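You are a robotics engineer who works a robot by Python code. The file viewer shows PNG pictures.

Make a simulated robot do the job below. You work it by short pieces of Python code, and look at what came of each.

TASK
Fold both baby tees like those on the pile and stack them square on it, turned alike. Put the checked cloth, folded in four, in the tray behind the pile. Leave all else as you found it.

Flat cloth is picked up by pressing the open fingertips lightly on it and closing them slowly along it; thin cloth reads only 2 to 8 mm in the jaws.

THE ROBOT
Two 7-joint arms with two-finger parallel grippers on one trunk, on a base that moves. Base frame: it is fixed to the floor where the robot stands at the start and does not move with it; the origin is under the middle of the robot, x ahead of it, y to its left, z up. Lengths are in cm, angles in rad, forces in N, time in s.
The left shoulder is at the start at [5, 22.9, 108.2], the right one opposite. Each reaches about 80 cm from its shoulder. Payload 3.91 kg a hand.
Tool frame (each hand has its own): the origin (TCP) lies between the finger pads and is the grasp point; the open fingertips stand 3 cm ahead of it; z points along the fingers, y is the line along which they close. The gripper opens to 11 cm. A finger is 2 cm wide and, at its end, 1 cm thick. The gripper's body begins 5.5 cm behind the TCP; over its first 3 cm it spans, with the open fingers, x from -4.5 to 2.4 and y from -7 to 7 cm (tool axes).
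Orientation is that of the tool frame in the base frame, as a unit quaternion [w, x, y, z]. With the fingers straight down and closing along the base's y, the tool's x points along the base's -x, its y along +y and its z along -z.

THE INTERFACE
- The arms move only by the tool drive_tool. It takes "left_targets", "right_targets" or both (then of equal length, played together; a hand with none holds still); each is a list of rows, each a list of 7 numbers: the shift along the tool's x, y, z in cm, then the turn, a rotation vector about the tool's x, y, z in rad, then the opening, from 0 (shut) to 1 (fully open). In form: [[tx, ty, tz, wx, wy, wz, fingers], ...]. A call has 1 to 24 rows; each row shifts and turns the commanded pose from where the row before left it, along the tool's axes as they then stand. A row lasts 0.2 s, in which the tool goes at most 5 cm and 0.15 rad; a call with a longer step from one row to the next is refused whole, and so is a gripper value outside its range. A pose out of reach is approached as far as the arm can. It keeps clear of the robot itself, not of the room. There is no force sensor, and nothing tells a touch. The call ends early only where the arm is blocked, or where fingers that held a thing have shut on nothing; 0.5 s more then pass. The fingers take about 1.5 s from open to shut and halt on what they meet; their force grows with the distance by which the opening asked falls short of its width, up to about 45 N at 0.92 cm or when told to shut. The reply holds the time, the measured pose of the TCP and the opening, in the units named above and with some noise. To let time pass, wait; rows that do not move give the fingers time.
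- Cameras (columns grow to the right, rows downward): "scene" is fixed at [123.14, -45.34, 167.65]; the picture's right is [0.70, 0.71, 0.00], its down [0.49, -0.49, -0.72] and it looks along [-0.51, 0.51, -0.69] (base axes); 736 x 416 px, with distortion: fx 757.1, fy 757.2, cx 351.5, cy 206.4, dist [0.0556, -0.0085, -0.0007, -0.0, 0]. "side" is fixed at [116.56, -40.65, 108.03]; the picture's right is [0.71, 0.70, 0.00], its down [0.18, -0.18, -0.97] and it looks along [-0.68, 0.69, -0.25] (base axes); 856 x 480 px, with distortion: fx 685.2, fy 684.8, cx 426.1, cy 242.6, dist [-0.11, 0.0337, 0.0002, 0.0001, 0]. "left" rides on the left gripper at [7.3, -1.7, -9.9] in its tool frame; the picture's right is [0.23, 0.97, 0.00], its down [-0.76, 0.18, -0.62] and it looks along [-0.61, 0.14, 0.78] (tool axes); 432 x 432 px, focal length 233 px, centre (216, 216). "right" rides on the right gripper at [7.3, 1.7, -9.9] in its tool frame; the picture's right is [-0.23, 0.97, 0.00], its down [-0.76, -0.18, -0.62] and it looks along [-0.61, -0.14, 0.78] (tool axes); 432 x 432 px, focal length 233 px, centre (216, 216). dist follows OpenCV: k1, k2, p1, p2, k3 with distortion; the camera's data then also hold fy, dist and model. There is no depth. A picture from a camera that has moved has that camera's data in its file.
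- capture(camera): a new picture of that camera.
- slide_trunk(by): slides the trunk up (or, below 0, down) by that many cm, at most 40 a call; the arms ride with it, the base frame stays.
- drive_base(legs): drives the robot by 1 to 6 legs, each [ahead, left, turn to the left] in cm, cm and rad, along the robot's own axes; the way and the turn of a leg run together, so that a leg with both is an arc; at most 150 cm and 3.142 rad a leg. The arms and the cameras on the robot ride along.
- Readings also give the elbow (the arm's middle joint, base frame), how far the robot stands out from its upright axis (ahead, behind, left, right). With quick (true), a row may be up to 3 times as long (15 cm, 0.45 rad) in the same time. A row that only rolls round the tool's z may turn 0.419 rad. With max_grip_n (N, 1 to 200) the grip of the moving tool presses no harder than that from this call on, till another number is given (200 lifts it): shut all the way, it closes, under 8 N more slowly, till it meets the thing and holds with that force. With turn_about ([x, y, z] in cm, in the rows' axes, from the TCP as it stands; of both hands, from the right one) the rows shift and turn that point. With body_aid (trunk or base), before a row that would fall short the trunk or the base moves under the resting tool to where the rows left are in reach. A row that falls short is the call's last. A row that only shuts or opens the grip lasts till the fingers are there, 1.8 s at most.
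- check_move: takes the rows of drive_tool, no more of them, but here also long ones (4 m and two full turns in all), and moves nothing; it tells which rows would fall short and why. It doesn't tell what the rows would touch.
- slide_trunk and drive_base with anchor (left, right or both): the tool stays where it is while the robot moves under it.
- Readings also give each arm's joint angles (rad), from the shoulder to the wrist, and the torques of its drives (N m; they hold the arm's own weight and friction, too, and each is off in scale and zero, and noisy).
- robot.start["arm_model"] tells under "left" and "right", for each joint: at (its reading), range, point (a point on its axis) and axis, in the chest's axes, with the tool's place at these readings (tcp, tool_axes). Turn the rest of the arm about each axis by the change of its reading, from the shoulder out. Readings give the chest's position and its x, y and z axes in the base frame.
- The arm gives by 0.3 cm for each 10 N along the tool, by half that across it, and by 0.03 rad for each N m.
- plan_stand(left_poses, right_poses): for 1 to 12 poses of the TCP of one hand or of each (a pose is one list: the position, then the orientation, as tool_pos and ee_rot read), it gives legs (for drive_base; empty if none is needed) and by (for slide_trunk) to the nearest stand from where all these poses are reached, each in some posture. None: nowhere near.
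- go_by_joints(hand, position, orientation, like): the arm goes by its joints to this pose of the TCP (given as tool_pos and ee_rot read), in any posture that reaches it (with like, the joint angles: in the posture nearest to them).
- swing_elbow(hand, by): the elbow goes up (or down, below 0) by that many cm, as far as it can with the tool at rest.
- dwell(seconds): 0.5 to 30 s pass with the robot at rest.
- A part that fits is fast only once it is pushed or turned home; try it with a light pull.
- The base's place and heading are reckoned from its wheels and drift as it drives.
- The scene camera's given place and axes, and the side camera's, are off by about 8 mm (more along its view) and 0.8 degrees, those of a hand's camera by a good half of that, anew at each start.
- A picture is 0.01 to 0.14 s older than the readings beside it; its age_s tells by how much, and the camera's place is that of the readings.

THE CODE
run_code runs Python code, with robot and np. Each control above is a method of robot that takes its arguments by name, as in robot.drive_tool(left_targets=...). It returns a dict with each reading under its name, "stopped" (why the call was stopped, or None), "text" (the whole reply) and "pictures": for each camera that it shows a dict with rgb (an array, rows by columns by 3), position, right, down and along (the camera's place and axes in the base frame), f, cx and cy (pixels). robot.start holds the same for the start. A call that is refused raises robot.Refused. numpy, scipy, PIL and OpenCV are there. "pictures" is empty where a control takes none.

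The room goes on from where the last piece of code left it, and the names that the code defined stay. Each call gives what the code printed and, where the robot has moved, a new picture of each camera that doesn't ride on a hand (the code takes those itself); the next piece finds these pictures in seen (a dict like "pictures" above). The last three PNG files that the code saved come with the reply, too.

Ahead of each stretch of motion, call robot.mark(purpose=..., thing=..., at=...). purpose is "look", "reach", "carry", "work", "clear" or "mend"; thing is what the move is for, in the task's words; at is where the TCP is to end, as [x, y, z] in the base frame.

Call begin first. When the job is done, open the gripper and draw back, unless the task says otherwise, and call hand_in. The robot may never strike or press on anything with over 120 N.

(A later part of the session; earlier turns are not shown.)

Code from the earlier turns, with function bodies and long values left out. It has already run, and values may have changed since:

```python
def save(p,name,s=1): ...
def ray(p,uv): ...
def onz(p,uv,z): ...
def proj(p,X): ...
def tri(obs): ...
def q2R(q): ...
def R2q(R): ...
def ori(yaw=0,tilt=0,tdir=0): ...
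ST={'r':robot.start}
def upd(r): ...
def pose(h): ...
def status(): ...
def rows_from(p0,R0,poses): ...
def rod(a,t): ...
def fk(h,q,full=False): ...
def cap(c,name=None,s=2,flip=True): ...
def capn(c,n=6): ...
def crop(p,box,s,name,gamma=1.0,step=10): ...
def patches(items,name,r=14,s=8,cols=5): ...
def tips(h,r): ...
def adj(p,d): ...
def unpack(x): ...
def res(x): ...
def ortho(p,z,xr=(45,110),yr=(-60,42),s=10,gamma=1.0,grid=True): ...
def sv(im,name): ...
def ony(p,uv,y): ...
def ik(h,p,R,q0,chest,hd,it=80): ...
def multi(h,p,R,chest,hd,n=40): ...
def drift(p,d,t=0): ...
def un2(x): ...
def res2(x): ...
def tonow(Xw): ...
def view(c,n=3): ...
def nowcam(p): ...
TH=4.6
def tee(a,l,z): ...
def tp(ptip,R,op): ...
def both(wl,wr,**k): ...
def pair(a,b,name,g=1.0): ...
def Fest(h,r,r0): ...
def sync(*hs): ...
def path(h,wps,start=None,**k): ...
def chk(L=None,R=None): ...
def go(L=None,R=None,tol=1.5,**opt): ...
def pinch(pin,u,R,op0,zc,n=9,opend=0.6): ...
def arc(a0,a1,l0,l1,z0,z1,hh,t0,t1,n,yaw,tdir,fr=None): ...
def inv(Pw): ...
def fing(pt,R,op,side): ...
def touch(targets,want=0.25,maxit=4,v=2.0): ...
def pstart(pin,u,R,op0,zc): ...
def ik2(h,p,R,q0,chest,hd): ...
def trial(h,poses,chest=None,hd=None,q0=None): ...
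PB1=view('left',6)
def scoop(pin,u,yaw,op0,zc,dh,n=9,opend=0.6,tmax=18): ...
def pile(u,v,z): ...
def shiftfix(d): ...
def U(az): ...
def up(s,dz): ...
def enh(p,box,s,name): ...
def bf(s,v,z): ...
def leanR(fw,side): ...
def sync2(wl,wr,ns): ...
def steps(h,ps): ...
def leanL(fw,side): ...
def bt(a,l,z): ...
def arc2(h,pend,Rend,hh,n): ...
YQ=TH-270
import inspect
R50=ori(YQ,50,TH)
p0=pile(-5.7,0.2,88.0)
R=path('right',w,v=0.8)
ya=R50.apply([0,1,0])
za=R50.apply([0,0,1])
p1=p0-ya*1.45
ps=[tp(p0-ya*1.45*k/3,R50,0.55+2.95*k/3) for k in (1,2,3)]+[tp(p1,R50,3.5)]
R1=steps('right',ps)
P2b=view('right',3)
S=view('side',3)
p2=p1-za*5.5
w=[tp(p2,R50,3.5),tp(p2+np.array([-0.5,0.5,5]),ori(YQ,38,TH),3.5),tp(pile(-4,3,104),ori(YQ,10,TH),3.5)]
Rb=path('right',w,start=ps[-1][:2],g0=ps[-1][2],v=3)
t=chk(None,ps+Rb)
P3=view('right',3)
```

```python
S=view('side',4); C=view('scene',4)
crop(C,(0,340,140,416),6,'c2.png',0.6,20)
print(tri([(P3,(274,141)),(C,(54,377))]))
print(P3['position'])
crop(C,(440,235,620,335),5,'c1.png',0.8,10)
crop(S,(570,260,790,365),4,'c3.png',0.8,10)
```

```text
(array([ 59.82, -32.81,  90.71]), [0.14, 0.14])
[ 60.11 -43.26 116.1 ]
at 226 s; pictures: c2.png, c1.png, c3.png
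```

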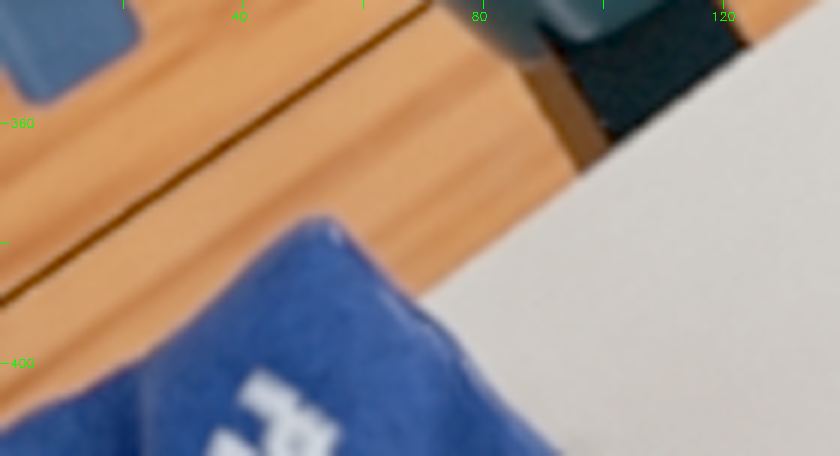

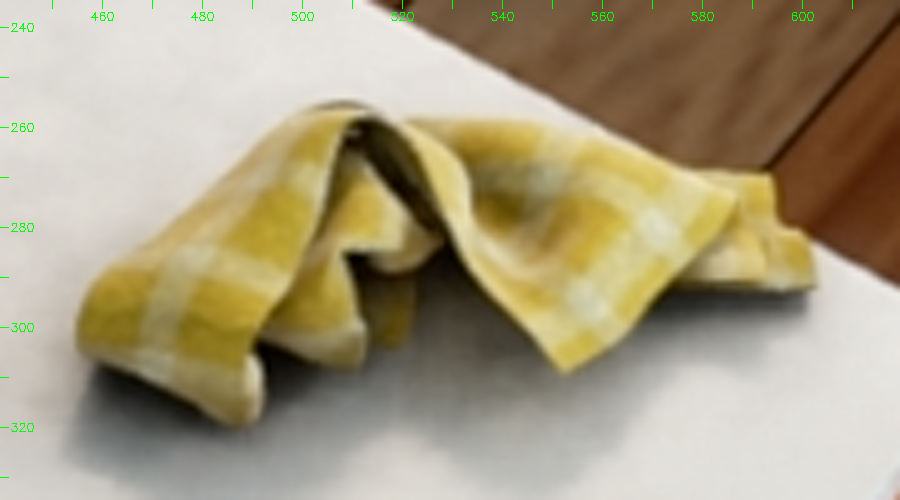

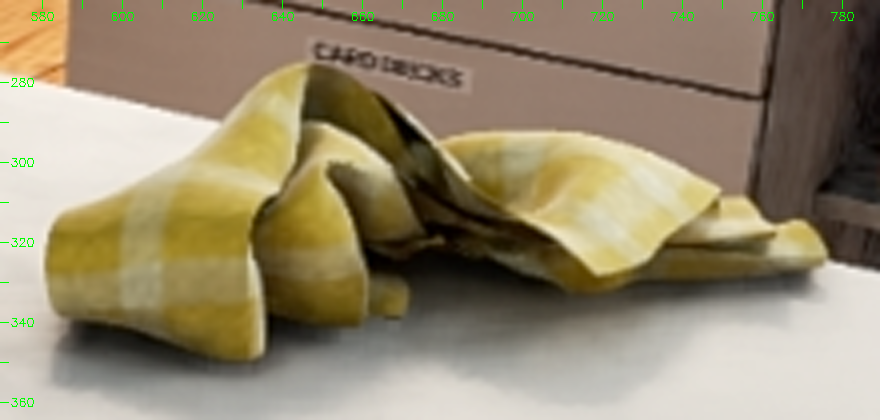

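```python
crop(P3,(180,60,300,160),7,'c1.png',0.7,10)
crop(C,(10,370,100,416),9,'c2.png',0.7,10)
crop(S,(0,330,100,480),5,'c3.png',0.6,10)
print(tri([(P3,(245.5,122)),(C,(44,401))]))
print(tri([(P3,(226,126)),(C,(56,411))]))
print(tri([(P3,(165,147)),(S,(45,411))]))
```

```text
(array([ 62.66, -35.34,  91.5 ]), [0.11, 0.11])
(array([ 64.74, -35.05,  91.38]), [0.07, 0.07])
(array([ 74.21, -31.65,  87.4 ]), [0.09, 0.09])
at 226 s; pictures: c1.png, c2.png, c3.png
```

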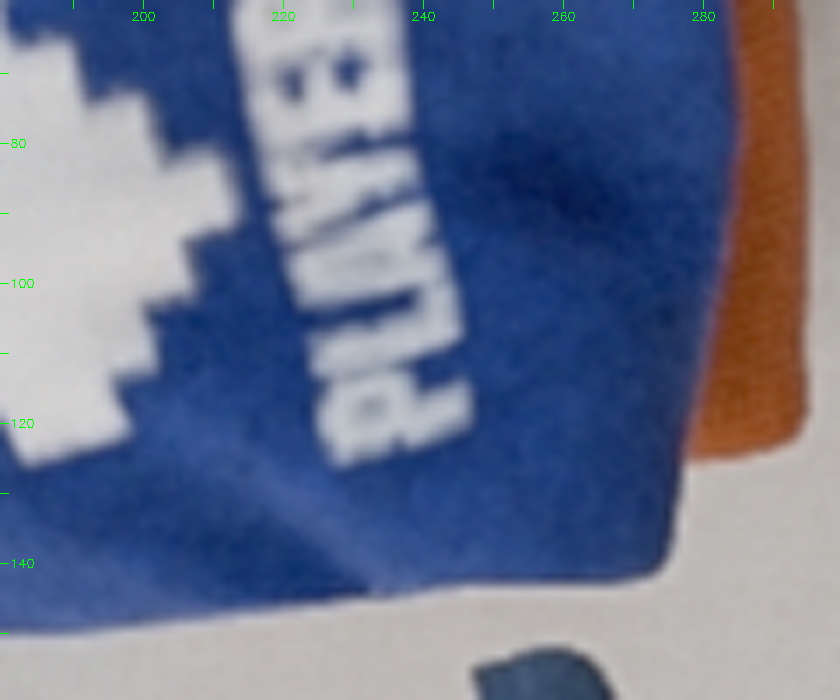

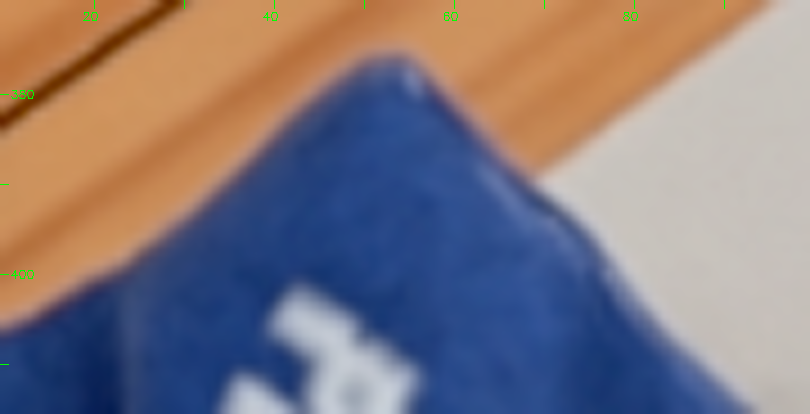

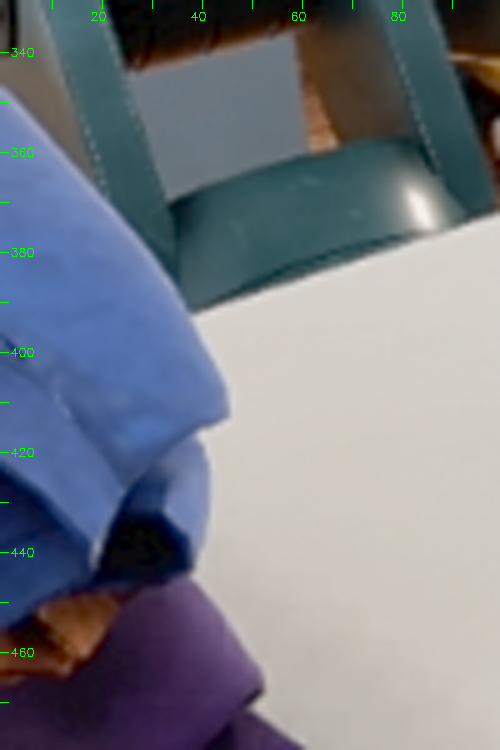

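```python
YR=TH-180
Rp=ori(YR,0,0)
robot.mark(purpose='work',thing='blue baby tee',at=[round(float(x),1) for x in tp(pile(-4.3,0.4,87.6),Rp,8)[0]])
w=[tp(pile(-4.3,0.4,97),Rp,8)]
R=path('right',w,v=3,w=0.14)
print(len(R),steps('right',R)); t=chk(None,R); print(t[:300])
if 'every row' in t: go(None,R)
status()
P4=view('right',3)
sv(ortho(P4,89.5,(52,85),(-55,-22),22,0.7),'o1.png')
crop(P4,(0,0,432,300),2,'c1.png',0.6,20)
```

```text
13 (np.float64(0.62), np.float64(0.132))
every row is in reach
left [ 62.63  26.44 104.07] z [ 0.  0. -1.] y [0.98 0.18 0.  ] open 4.95 elbow [37.8, 42.3, 117.0] q [1.969, 0.813, -1.691, 1.511, 1.833, -1.756, -0.756]
right [ 62.95 -39.11 100.06] z [ 0. -0. -1.] y [ 0.08 -1.    0.  ] open 7.83 elbow [36.6, -52.6, 113.6] q [1.976, 1.161, -1.763, 1.634, -1.403, 1.742, 0.463]
t 228.7 base [15.03, -3.71, 0.075] chest [14.95, -3.44, 108.42] out [56.0, 30.0, 51.0, 57.0] stopped None
at 229 s; pictures: scene, side, o1.png, c1.png
```

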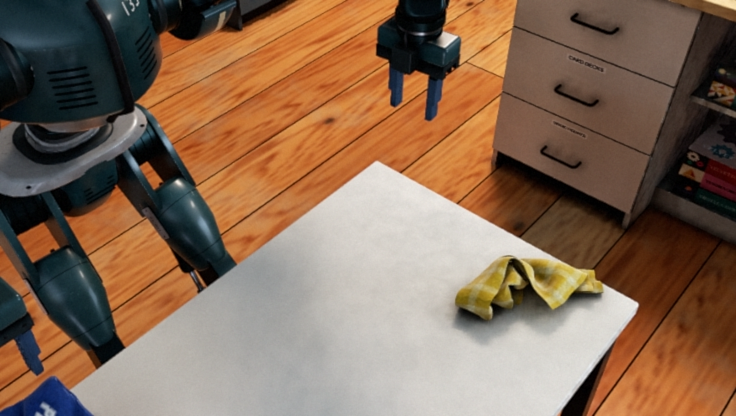

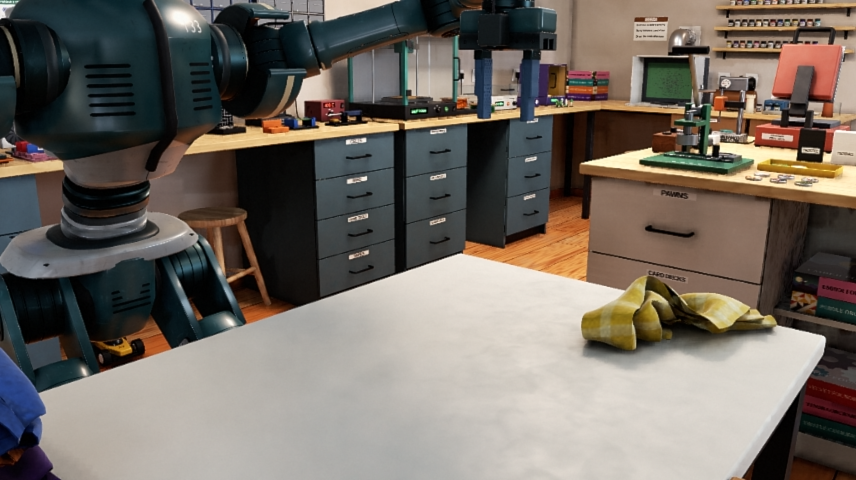

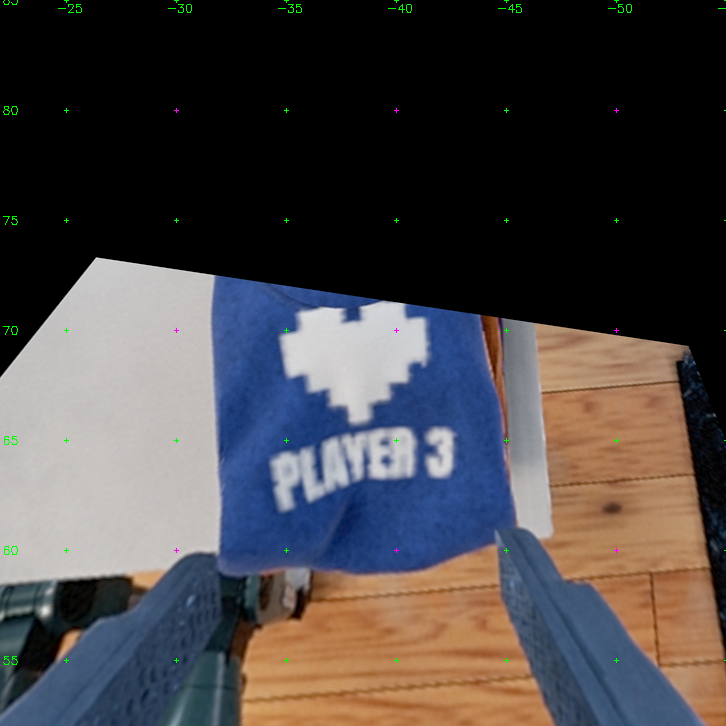

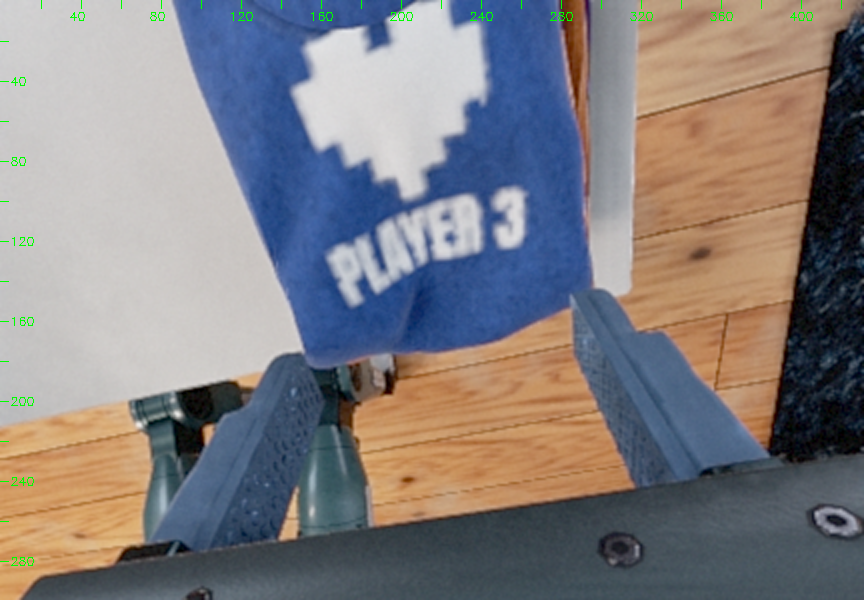

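```python
import cv2
# height map by plane sweep between P3 and P4
zs=np.arange(86,93.1,0.25)
def og(p,z): return cv2.GaussianBlur(ortho(p,z,(58,74),(-47,-30),12,1.0,False).astype(np.float32).mean(2),(0,0),1)
best=None
pts={'P':(63.5,-35.3),'A':(63.8,-37.3),'E':(64.2,-39.5),'3':(64.4,-42),'htip':(66.3,-38.3),'hL':(69,-35.3),'hR':(69,-41),'htop':(70.5,-38)}
res={k:[] for k in pts}
for z in zs:
    a=og(P3,z); b=og(P4,z)
    for k,(x,y) in pts.items():
        r=int((74-x)*12); c=int((-30-y)*12)
        A=a[r-14:r+14,c-14:c+14]; B=b[r-14:r+14,c-14:c+14]
        A=A-A.mean(); B=B-B.mean()
        res[k].append((A*B).sum()/np.sqrt((A*A).sum()*(B*B).sum()+1e-6))
for k in pts: print(k,zs[np.argmax(res[k])],round(max(res[k]),2))
```

```text
P 91.0 0.88
A 89.75 0.74
E 89.5 0.74
3 89.25 0.76
htip 89.75 0.92
hL 90.5 0.97
hR 90.0 0.94
htop 90.5 0.95
at 229 s; pictures: none, as the robot has not moved
```

```python
w=[tp(pile(-3.8,0.8,92),Rp,8),tp(pile(-3.8,0.8,87.3),Rp,8)]
R=path('right',w,v=1.6)
R=R+[R[-1]]*2
go(None,R)
status()
P5=view('right',2)
crop(P5,(0,0,432,300),2,'c1.png',0.6,20)
S=view('side',2); crop(S,(0,330,160,480),5,'c2.png',0.6,20)
```

```text
left [ 62.63  26.44 104.06] z [ 0.  0. -1.] y [0.98 0.18 0.  ] open 4.95 elbow [37.9, 42.3, 116.92] q [1.97, 0.812, -1.689, 1.51, 1.834, -1.758, -0.757]
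right [ 63.39 -38.56  90.42] z [-0. -0. -1.] y [ 0.08 -1.    0.  ] open 7.83 elbow [36.99, -52.69, 111.2] q [1.827, 1.173, -1.866, 1.679, -1.478, 1.504, 0.478]
t 230.8 base [15.03, -3.71, 0.075] chest [14.94, -3.42, 108.31] out [56.0, 30.0, 51.0, 57.0] stopped None
at 231 s; pictures: scene, side, c1.png, c2.png
```

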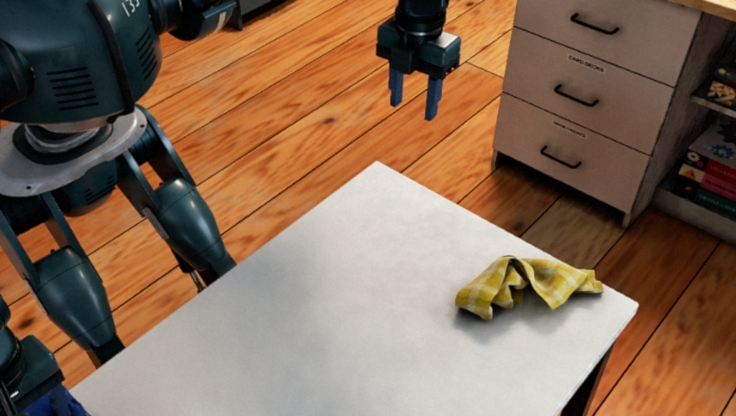

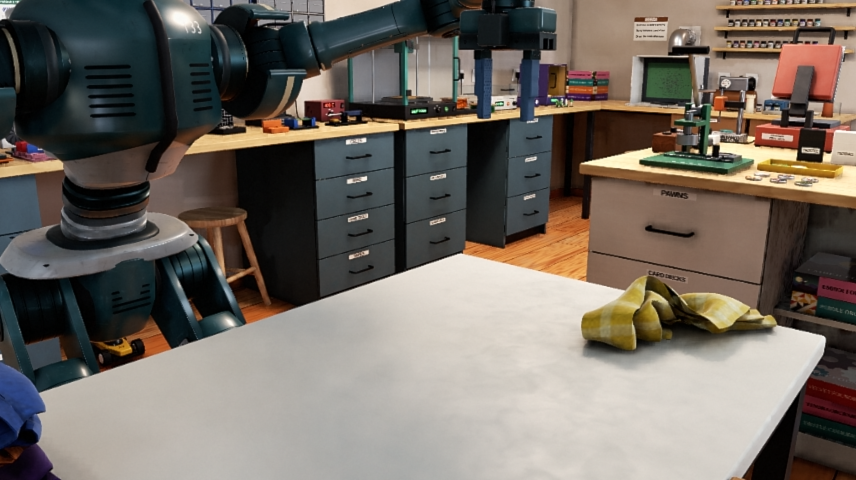

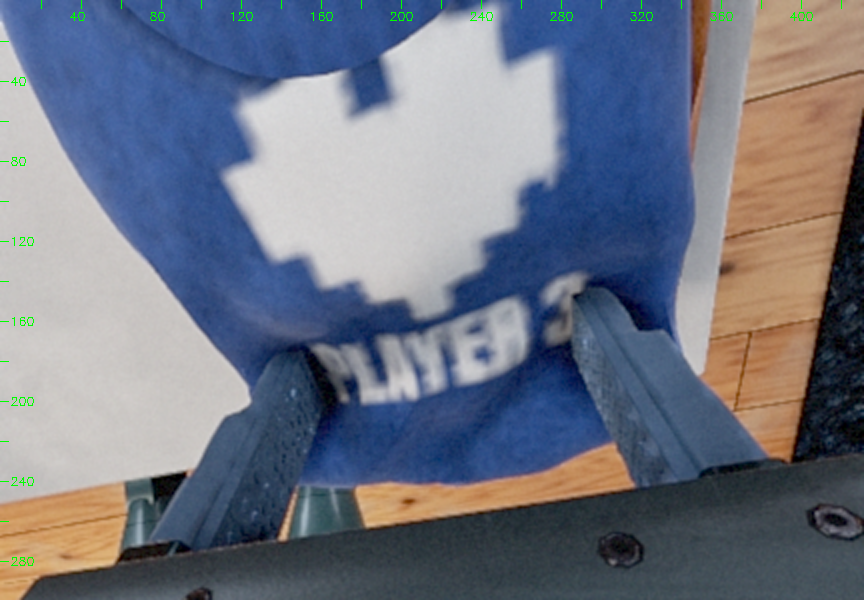

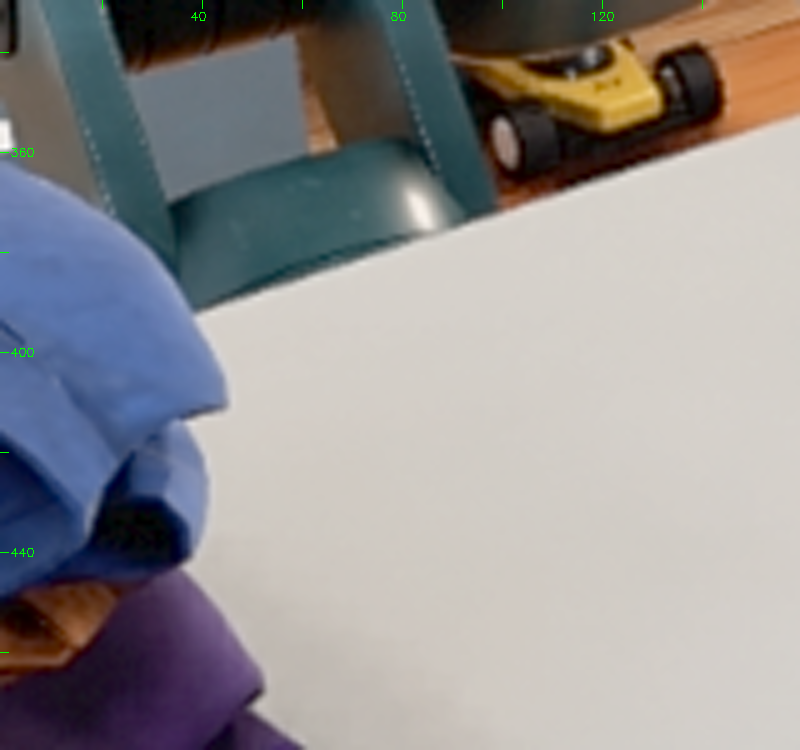

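```python
robot.mark(purpose='clear',thing='blue baby tee',at=[round(float(x),1) for x in tp(pile(-1,4,103),Rp,8)[0]])
w=[tp(pile(-3.8,0.8,93),Rp,8),tp(pile(-1,4,103),Rp,6)]
R=path('right',w,v=3)
print(chk(None,R)[:100])
go(None,R)
P6=view('right',3)
sv(ortho(P6,89,(52,85),(-55,-22),22,0.7),'o1.png')
S=view('side',3); C=view('scene',3)
crop(S,(0,330,160,480),5,'c2.png',0.6,20)
sv(ortho(PB1,82,(72,102),(10,42),26,0.8),'o2.png')
print(PB1['position'])
```

```text
every row is in reach
[ 69.19  33.7  113.96]
at 233 s; pictures: scene, side, o1.png, c2.png, o2.png
```

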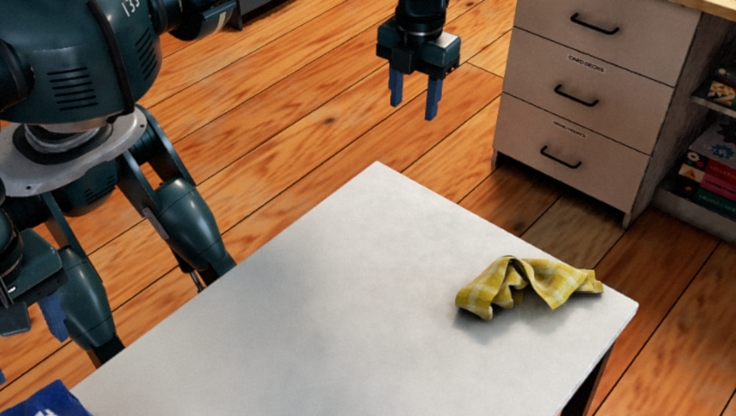

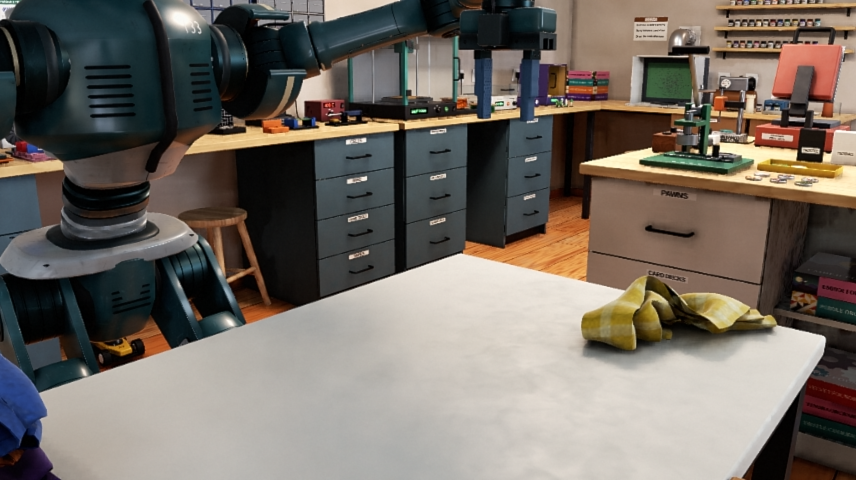

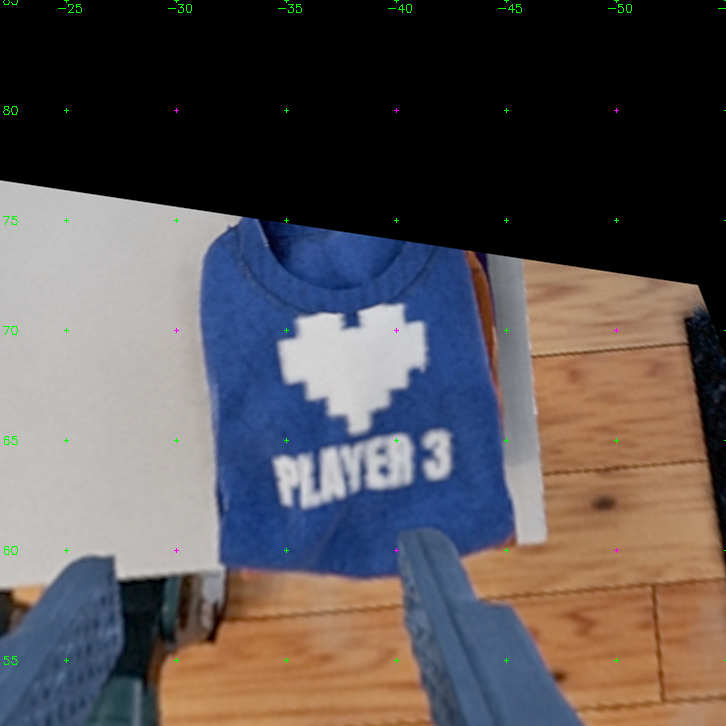

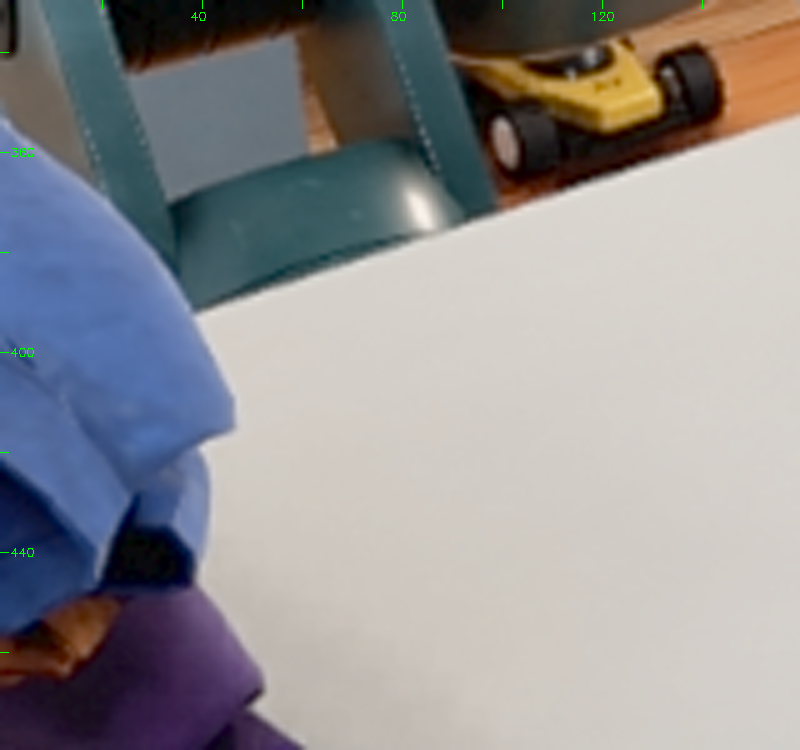

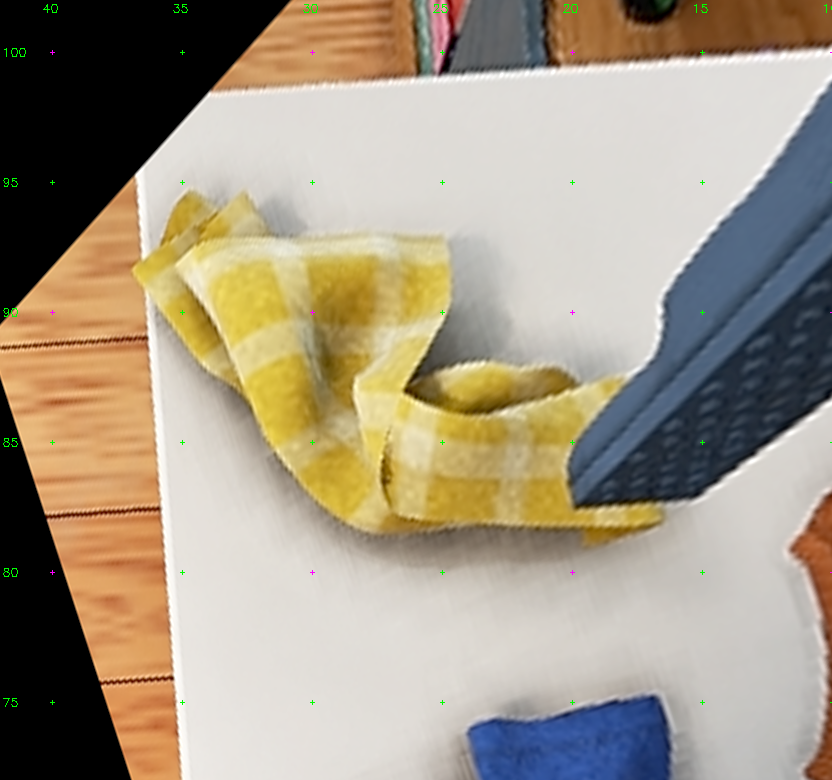

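```python
S=view('side',6); C=view('scene',6)
print(tips('left',ST['r']))
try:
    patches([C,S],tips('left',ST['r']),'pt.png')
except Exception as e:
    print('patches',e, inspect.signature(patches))
crop(C,(510,250,620,320),8,'c1.png',0.8,10)
crop(S,(660,275,790,350),7,'c3.png',0.8,10)
for n,a,b in [('A',(552.5,309),(719,328.5)),('E1',(587,272),(749,307)),('B',(602.5,291.5),(776,325)),('E2',(592,290),(763,318)),('E3',(594,270),(757,309)),('top',(509,257),(647,276)),('D',(488,319),(632,349)),('C',(520,303),(670,338)),('F',(510,308),(660,341))]:
    print(n,tri([(C,a),(S,b)]))
```

```text
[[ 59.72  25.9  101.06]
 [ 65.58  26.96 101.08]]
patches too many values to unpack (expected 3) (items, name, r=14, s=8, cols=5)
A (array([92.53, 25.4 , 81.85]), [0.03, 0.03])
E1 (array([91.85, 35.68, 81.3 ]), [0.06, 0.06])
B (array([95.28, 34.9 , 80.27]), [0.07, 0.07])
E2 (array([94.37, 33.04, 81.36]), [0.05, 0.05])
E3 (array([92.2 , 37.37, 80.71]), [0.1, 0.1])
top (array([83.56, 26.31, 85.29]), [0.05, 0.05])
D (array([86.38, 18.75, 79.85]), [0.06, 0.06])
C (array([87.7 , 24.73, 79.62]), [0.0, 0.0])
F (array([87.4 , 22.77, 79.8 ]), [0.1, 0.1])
at 233 s; pictures: c1.png, c3.png
```

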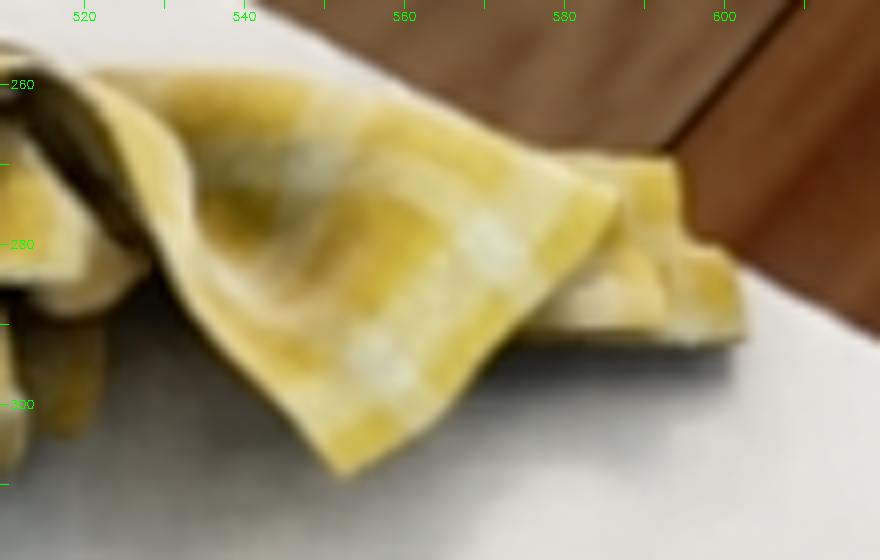

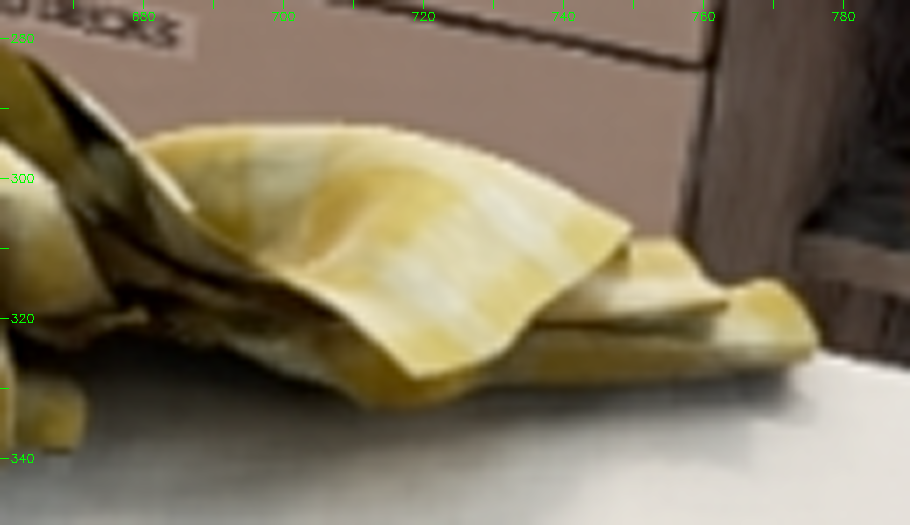

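```python
robot.mark(purpose='reach',thing='checked cloth',at=[91.0,26.8,83.0])
upd(robot.drive_base(legs=[[17.3,-1.0,0]])); sync()
status()
P7=view('right',3)
sv(ortho(P7,88.5,(52,100),(-55,-20),18,0.7),'o1.png')
S=view('side',4); C=view('scene',4)
T=tips('left',ST['r'])
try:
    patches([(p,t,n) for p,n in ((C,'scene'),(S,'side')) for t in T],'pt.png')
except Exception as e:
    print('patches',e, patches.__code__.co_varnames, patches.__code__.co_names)
st,rows=scoop(np.array([90.5,27.3]),U(-43),-133,4.5,80.0,0.4)
print(st[0],st[1].apply([0,0,1]),st[1].apply([0,1,0]),st[2]*11); print(rows[-1][0],rows[-1][1].apply([0,0,1]),rows[-1][2]*11,len(rows))
```

```text
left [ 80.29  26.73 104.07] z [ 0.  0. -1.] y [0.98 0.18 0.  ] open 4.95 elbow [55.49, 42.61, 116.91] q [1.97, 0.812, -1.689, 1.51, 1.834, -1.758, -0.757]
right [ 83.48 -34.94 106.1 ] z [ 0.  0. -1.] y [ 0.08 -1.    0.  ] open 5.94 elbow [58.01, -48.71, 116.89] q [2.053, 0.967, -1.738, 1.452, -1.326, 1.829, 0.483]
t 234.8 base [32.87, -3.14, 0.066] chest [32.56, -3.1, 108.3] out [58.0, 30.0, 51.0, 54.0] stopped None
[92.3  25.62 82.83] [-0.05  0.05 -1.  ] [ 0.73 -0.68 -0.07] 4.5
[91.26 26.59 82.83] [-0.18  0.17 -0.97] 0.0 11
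at 235 s; pictures: scene, side, o1.png, pt.png
```

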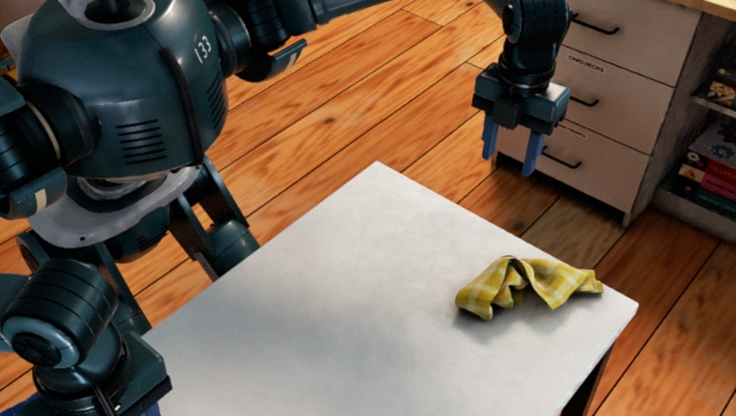

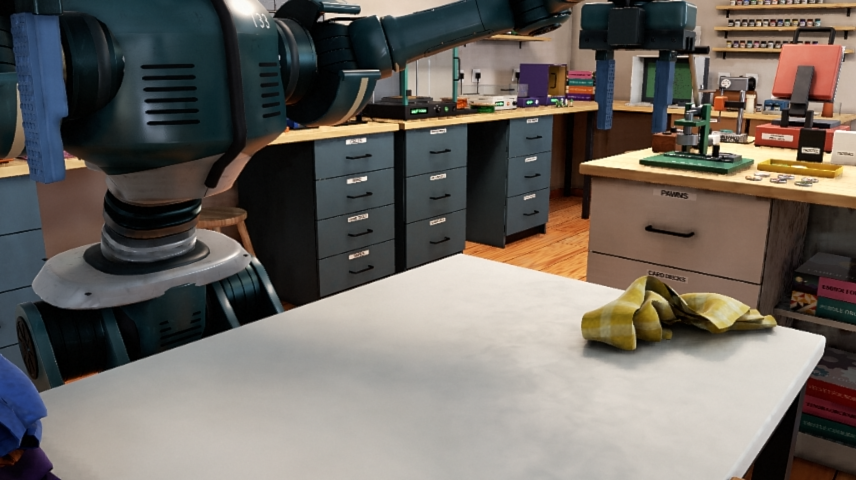

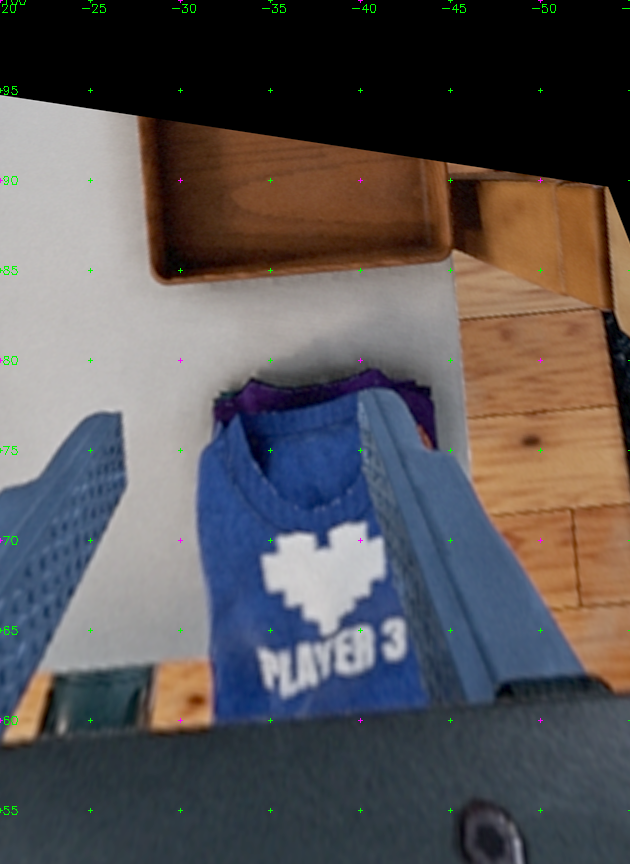

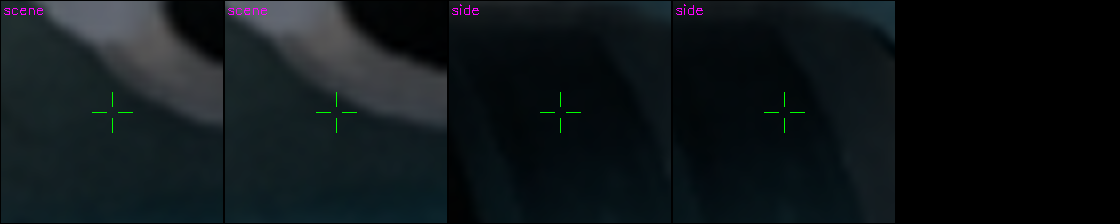

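```python
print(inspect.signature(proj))
def pt(hs,pics=None):
    pics=pics or ((C,'scene'),(S,'side'))
    items=[]
    for h in hs:
        for p,n in pics:
            for t in tips(h,ST['r']):
                uv=np.array(proj(p,t)).reshape(-1)[:2]
                items.append((p,uv,n+' '+h[0]))
    patches(items,'pt.png',r=14,s=8,cols=4)
pt(['left'])
```

```text
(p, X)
at 235 s; pictures: pt.png
```

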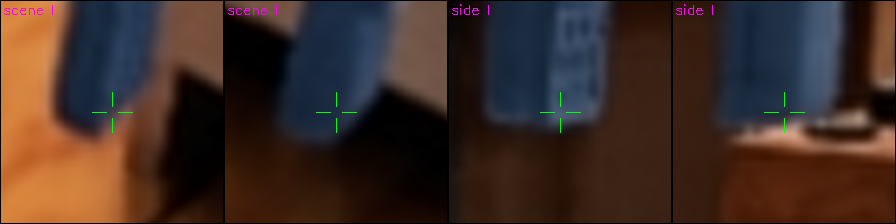

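```python
shiftfix([0.17,0.17])
pinA=np.array([90.75,27.35])
st,rows=scoop(pinA,U(-43),-133,4.8,80.1,0.4)
R=path('left',[up(st,9)],v=3.5,w=0.13)
print(len(R),chk(R,None)[:200])
go(R,None)
status()
L1=view('left',3); S=view('side',3); C=view('scene',3)
sv(ortho(L1,81.8,(78,102),(14,40),30,0.8),'o1.png')
sv(L1['rgb'],'l.png')
pt(['left'])
```

```text
9 every row is in reach
left [92.7  25.54 91.88] z [-0.06  0.05 -1.  ] y [ 0.73 -0.68 -0.07] open 4.95 elbow [64.6, 32.01, 110.89] q [1.67, 0.386, -1.723, 0.775, 1.691, -1.625, -2.016]
right [ 83.54 -34.93 106.13] z [ 0.  0. -1.] y [ 0.08 -1.    0.  ] open 5.94 elbow [58.11, -48.7, 116.9] q [2.053, 0.967, -1.738, 1.45, -1.326, 1.831, 0.483]
t 237.1 base [32.91, -3.14, 0.066] chest [32.61, -3.1, 108.27] out [69.0, 30.0, 39.0, 54.0] stopped None
at 237 s; pictures: scene, side, o1.png, l.png, pt.png
```

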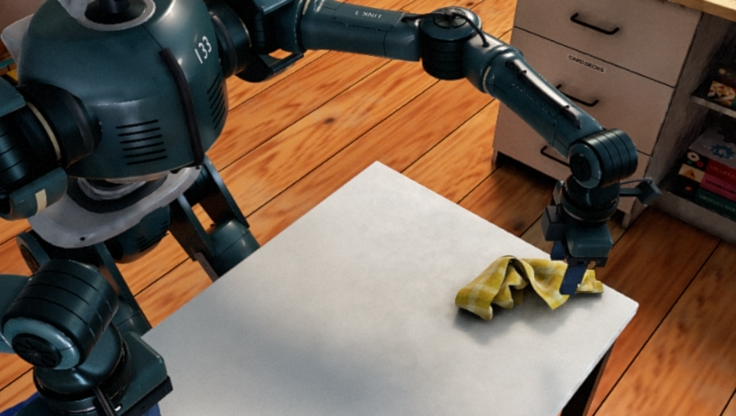

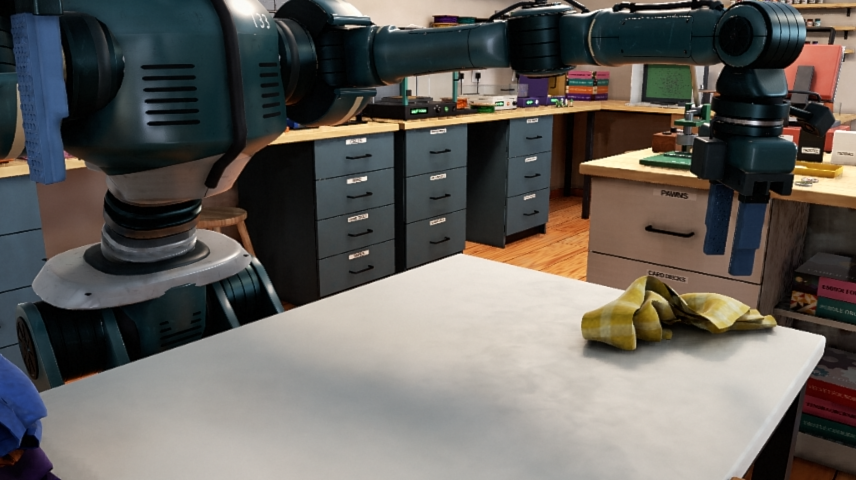

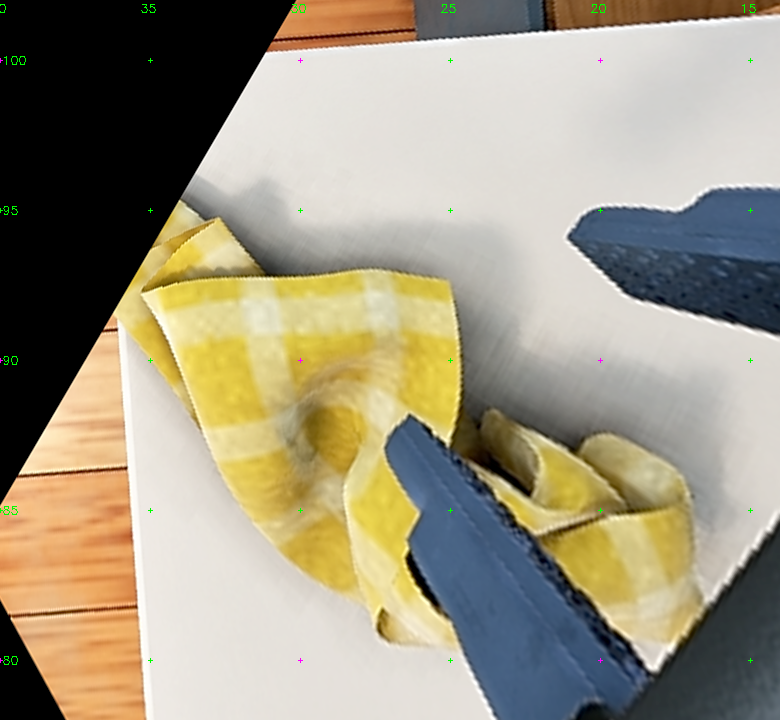

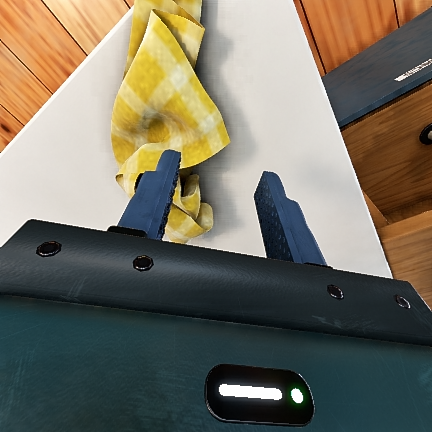

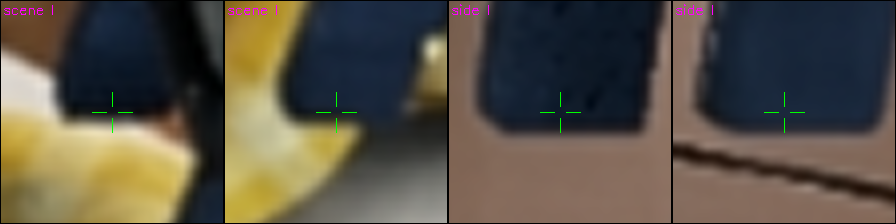

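```python
st,rows=scoop(pinA,U(-43),-133,4.8,80.4,0.4)
R=path('left',[st],v=2.0)
go(R,None)
status()
L2=view('left',2); S=view('side',2)
crop(L2,(100,80,330,260),4,'c1.png',0.8,20)
crop(S,(640,260,800,360),5,'c2.png',0.8,20)
```

```text
left [92.66 25.57 83.15] z [-0.05  0.04 -1.  ] y [ 0.73 -0.68 -0.07] open 4.95 elbow [64.81, 31.61, 106.8] q [1.538, 0.374, -1.77, 0.752, 1.679, -1.47, -2.021]
right [ 83.54 -34.94 106.13] z [ 0.  0. -1.] y [ 0.08 -1.    0.  ] open 5.94 elbow [58.11, -48.68, 116.82] q [2.054, 0.965, -1.738, 1.449, -1.325, 1.833, 0.483]
t 238.7 base [32.91, -3.14, 0.066] chest [32.64, -3.11, 108.17] out [69.0, 30.0, 39.0, 54.0] stopped None
at 239 s; pictures: scene, side, c1.png, c2.png
```

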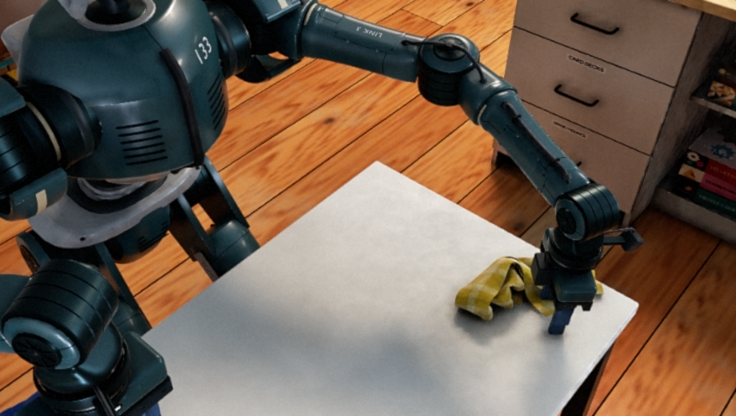

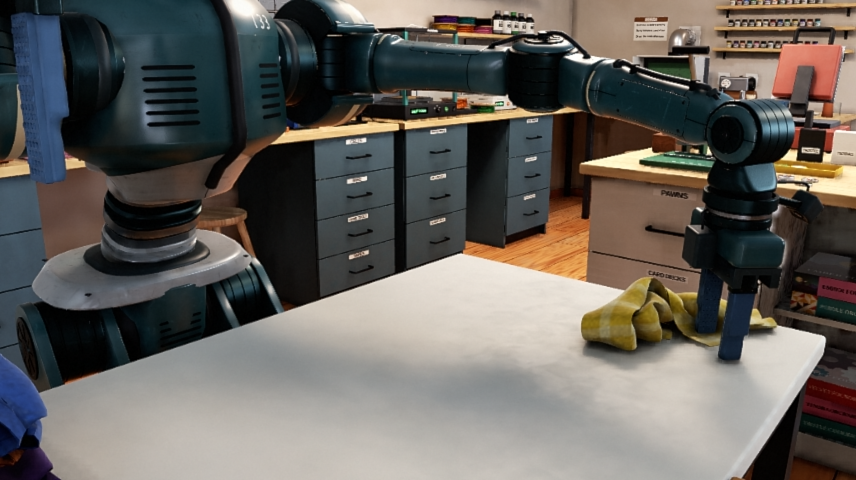

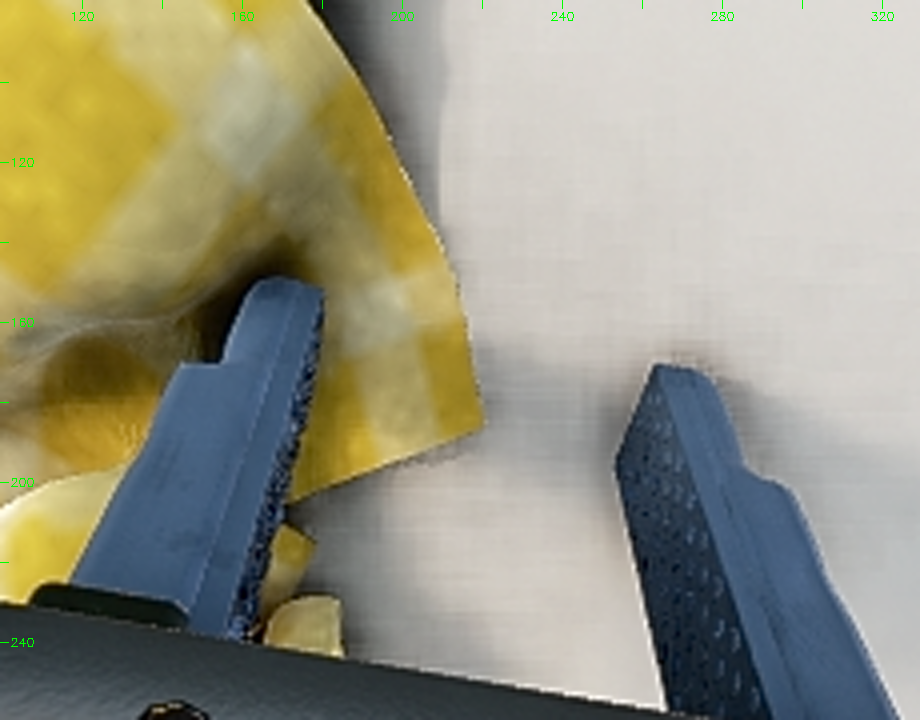

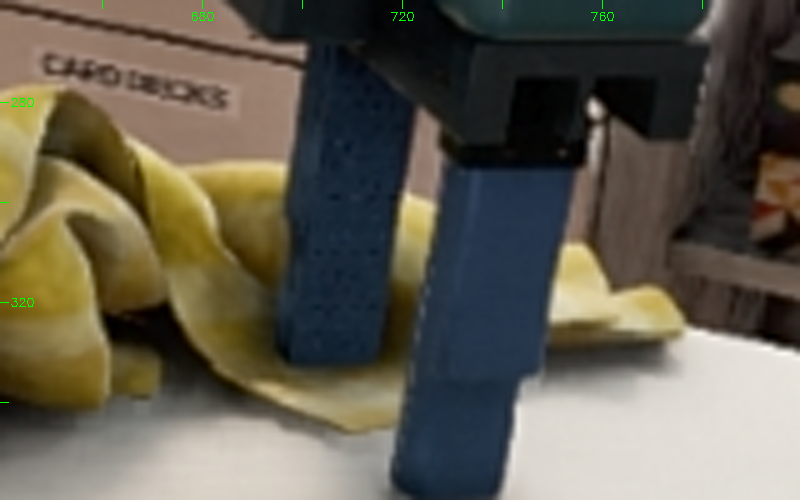

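```python
print(tri([(L2,(220,186)),(S,(709,345.5))]))
print(tips('left',ST['r']))
robot.mark(purpose='reach',thing='checked cloth',at=[91.4,26.6,83.0])
st,rows=scoop(pinA,U(-43),-133,4.8,80.25,0.45)
go([st]+rows,None,max_grip_n=25)
status()
L2=view('left',2); S=view('side',2)
crop(L2,(100,80,330,260),4,'c1.png',0.8,20)
crop(S,(640,260,800,360),5,'c2.png',0.8,20)
```

```text
(array([92.07, 24.98, 80.01]), [0.07, 0.07])
[[90.33 27.73 80.36]
 [94.66 23.67 79.95]]
left [91.56 26.66 83.16] z [-0.21  0.19 -0.96] y [ 0.7  -0.65 -0.28] open 0.18 elbow [66.2, 27.3, 106.1] q [1.52, 0.225, -1.824, 0.515, 1.637, -1.646, -2.103]
right [ 83.53 -34.94 106.13] z [ 0.  0. -1.] y [ 0.08 -1.   -0.  ] open 5.94 elbow [58.11, -48.68, 116.82] q [2.054, 0.965, -1.738, 1.449, -1.325, 1.833, 0.483]
t 242.0 base [32.9, -3.13, 0.066] chest [32.61, -3.12, 108.17] out [70.0, 30.0, 34.0, 54.0] stopped None
at 242 s; pictures: scene, side, c1.png, c2.png
```

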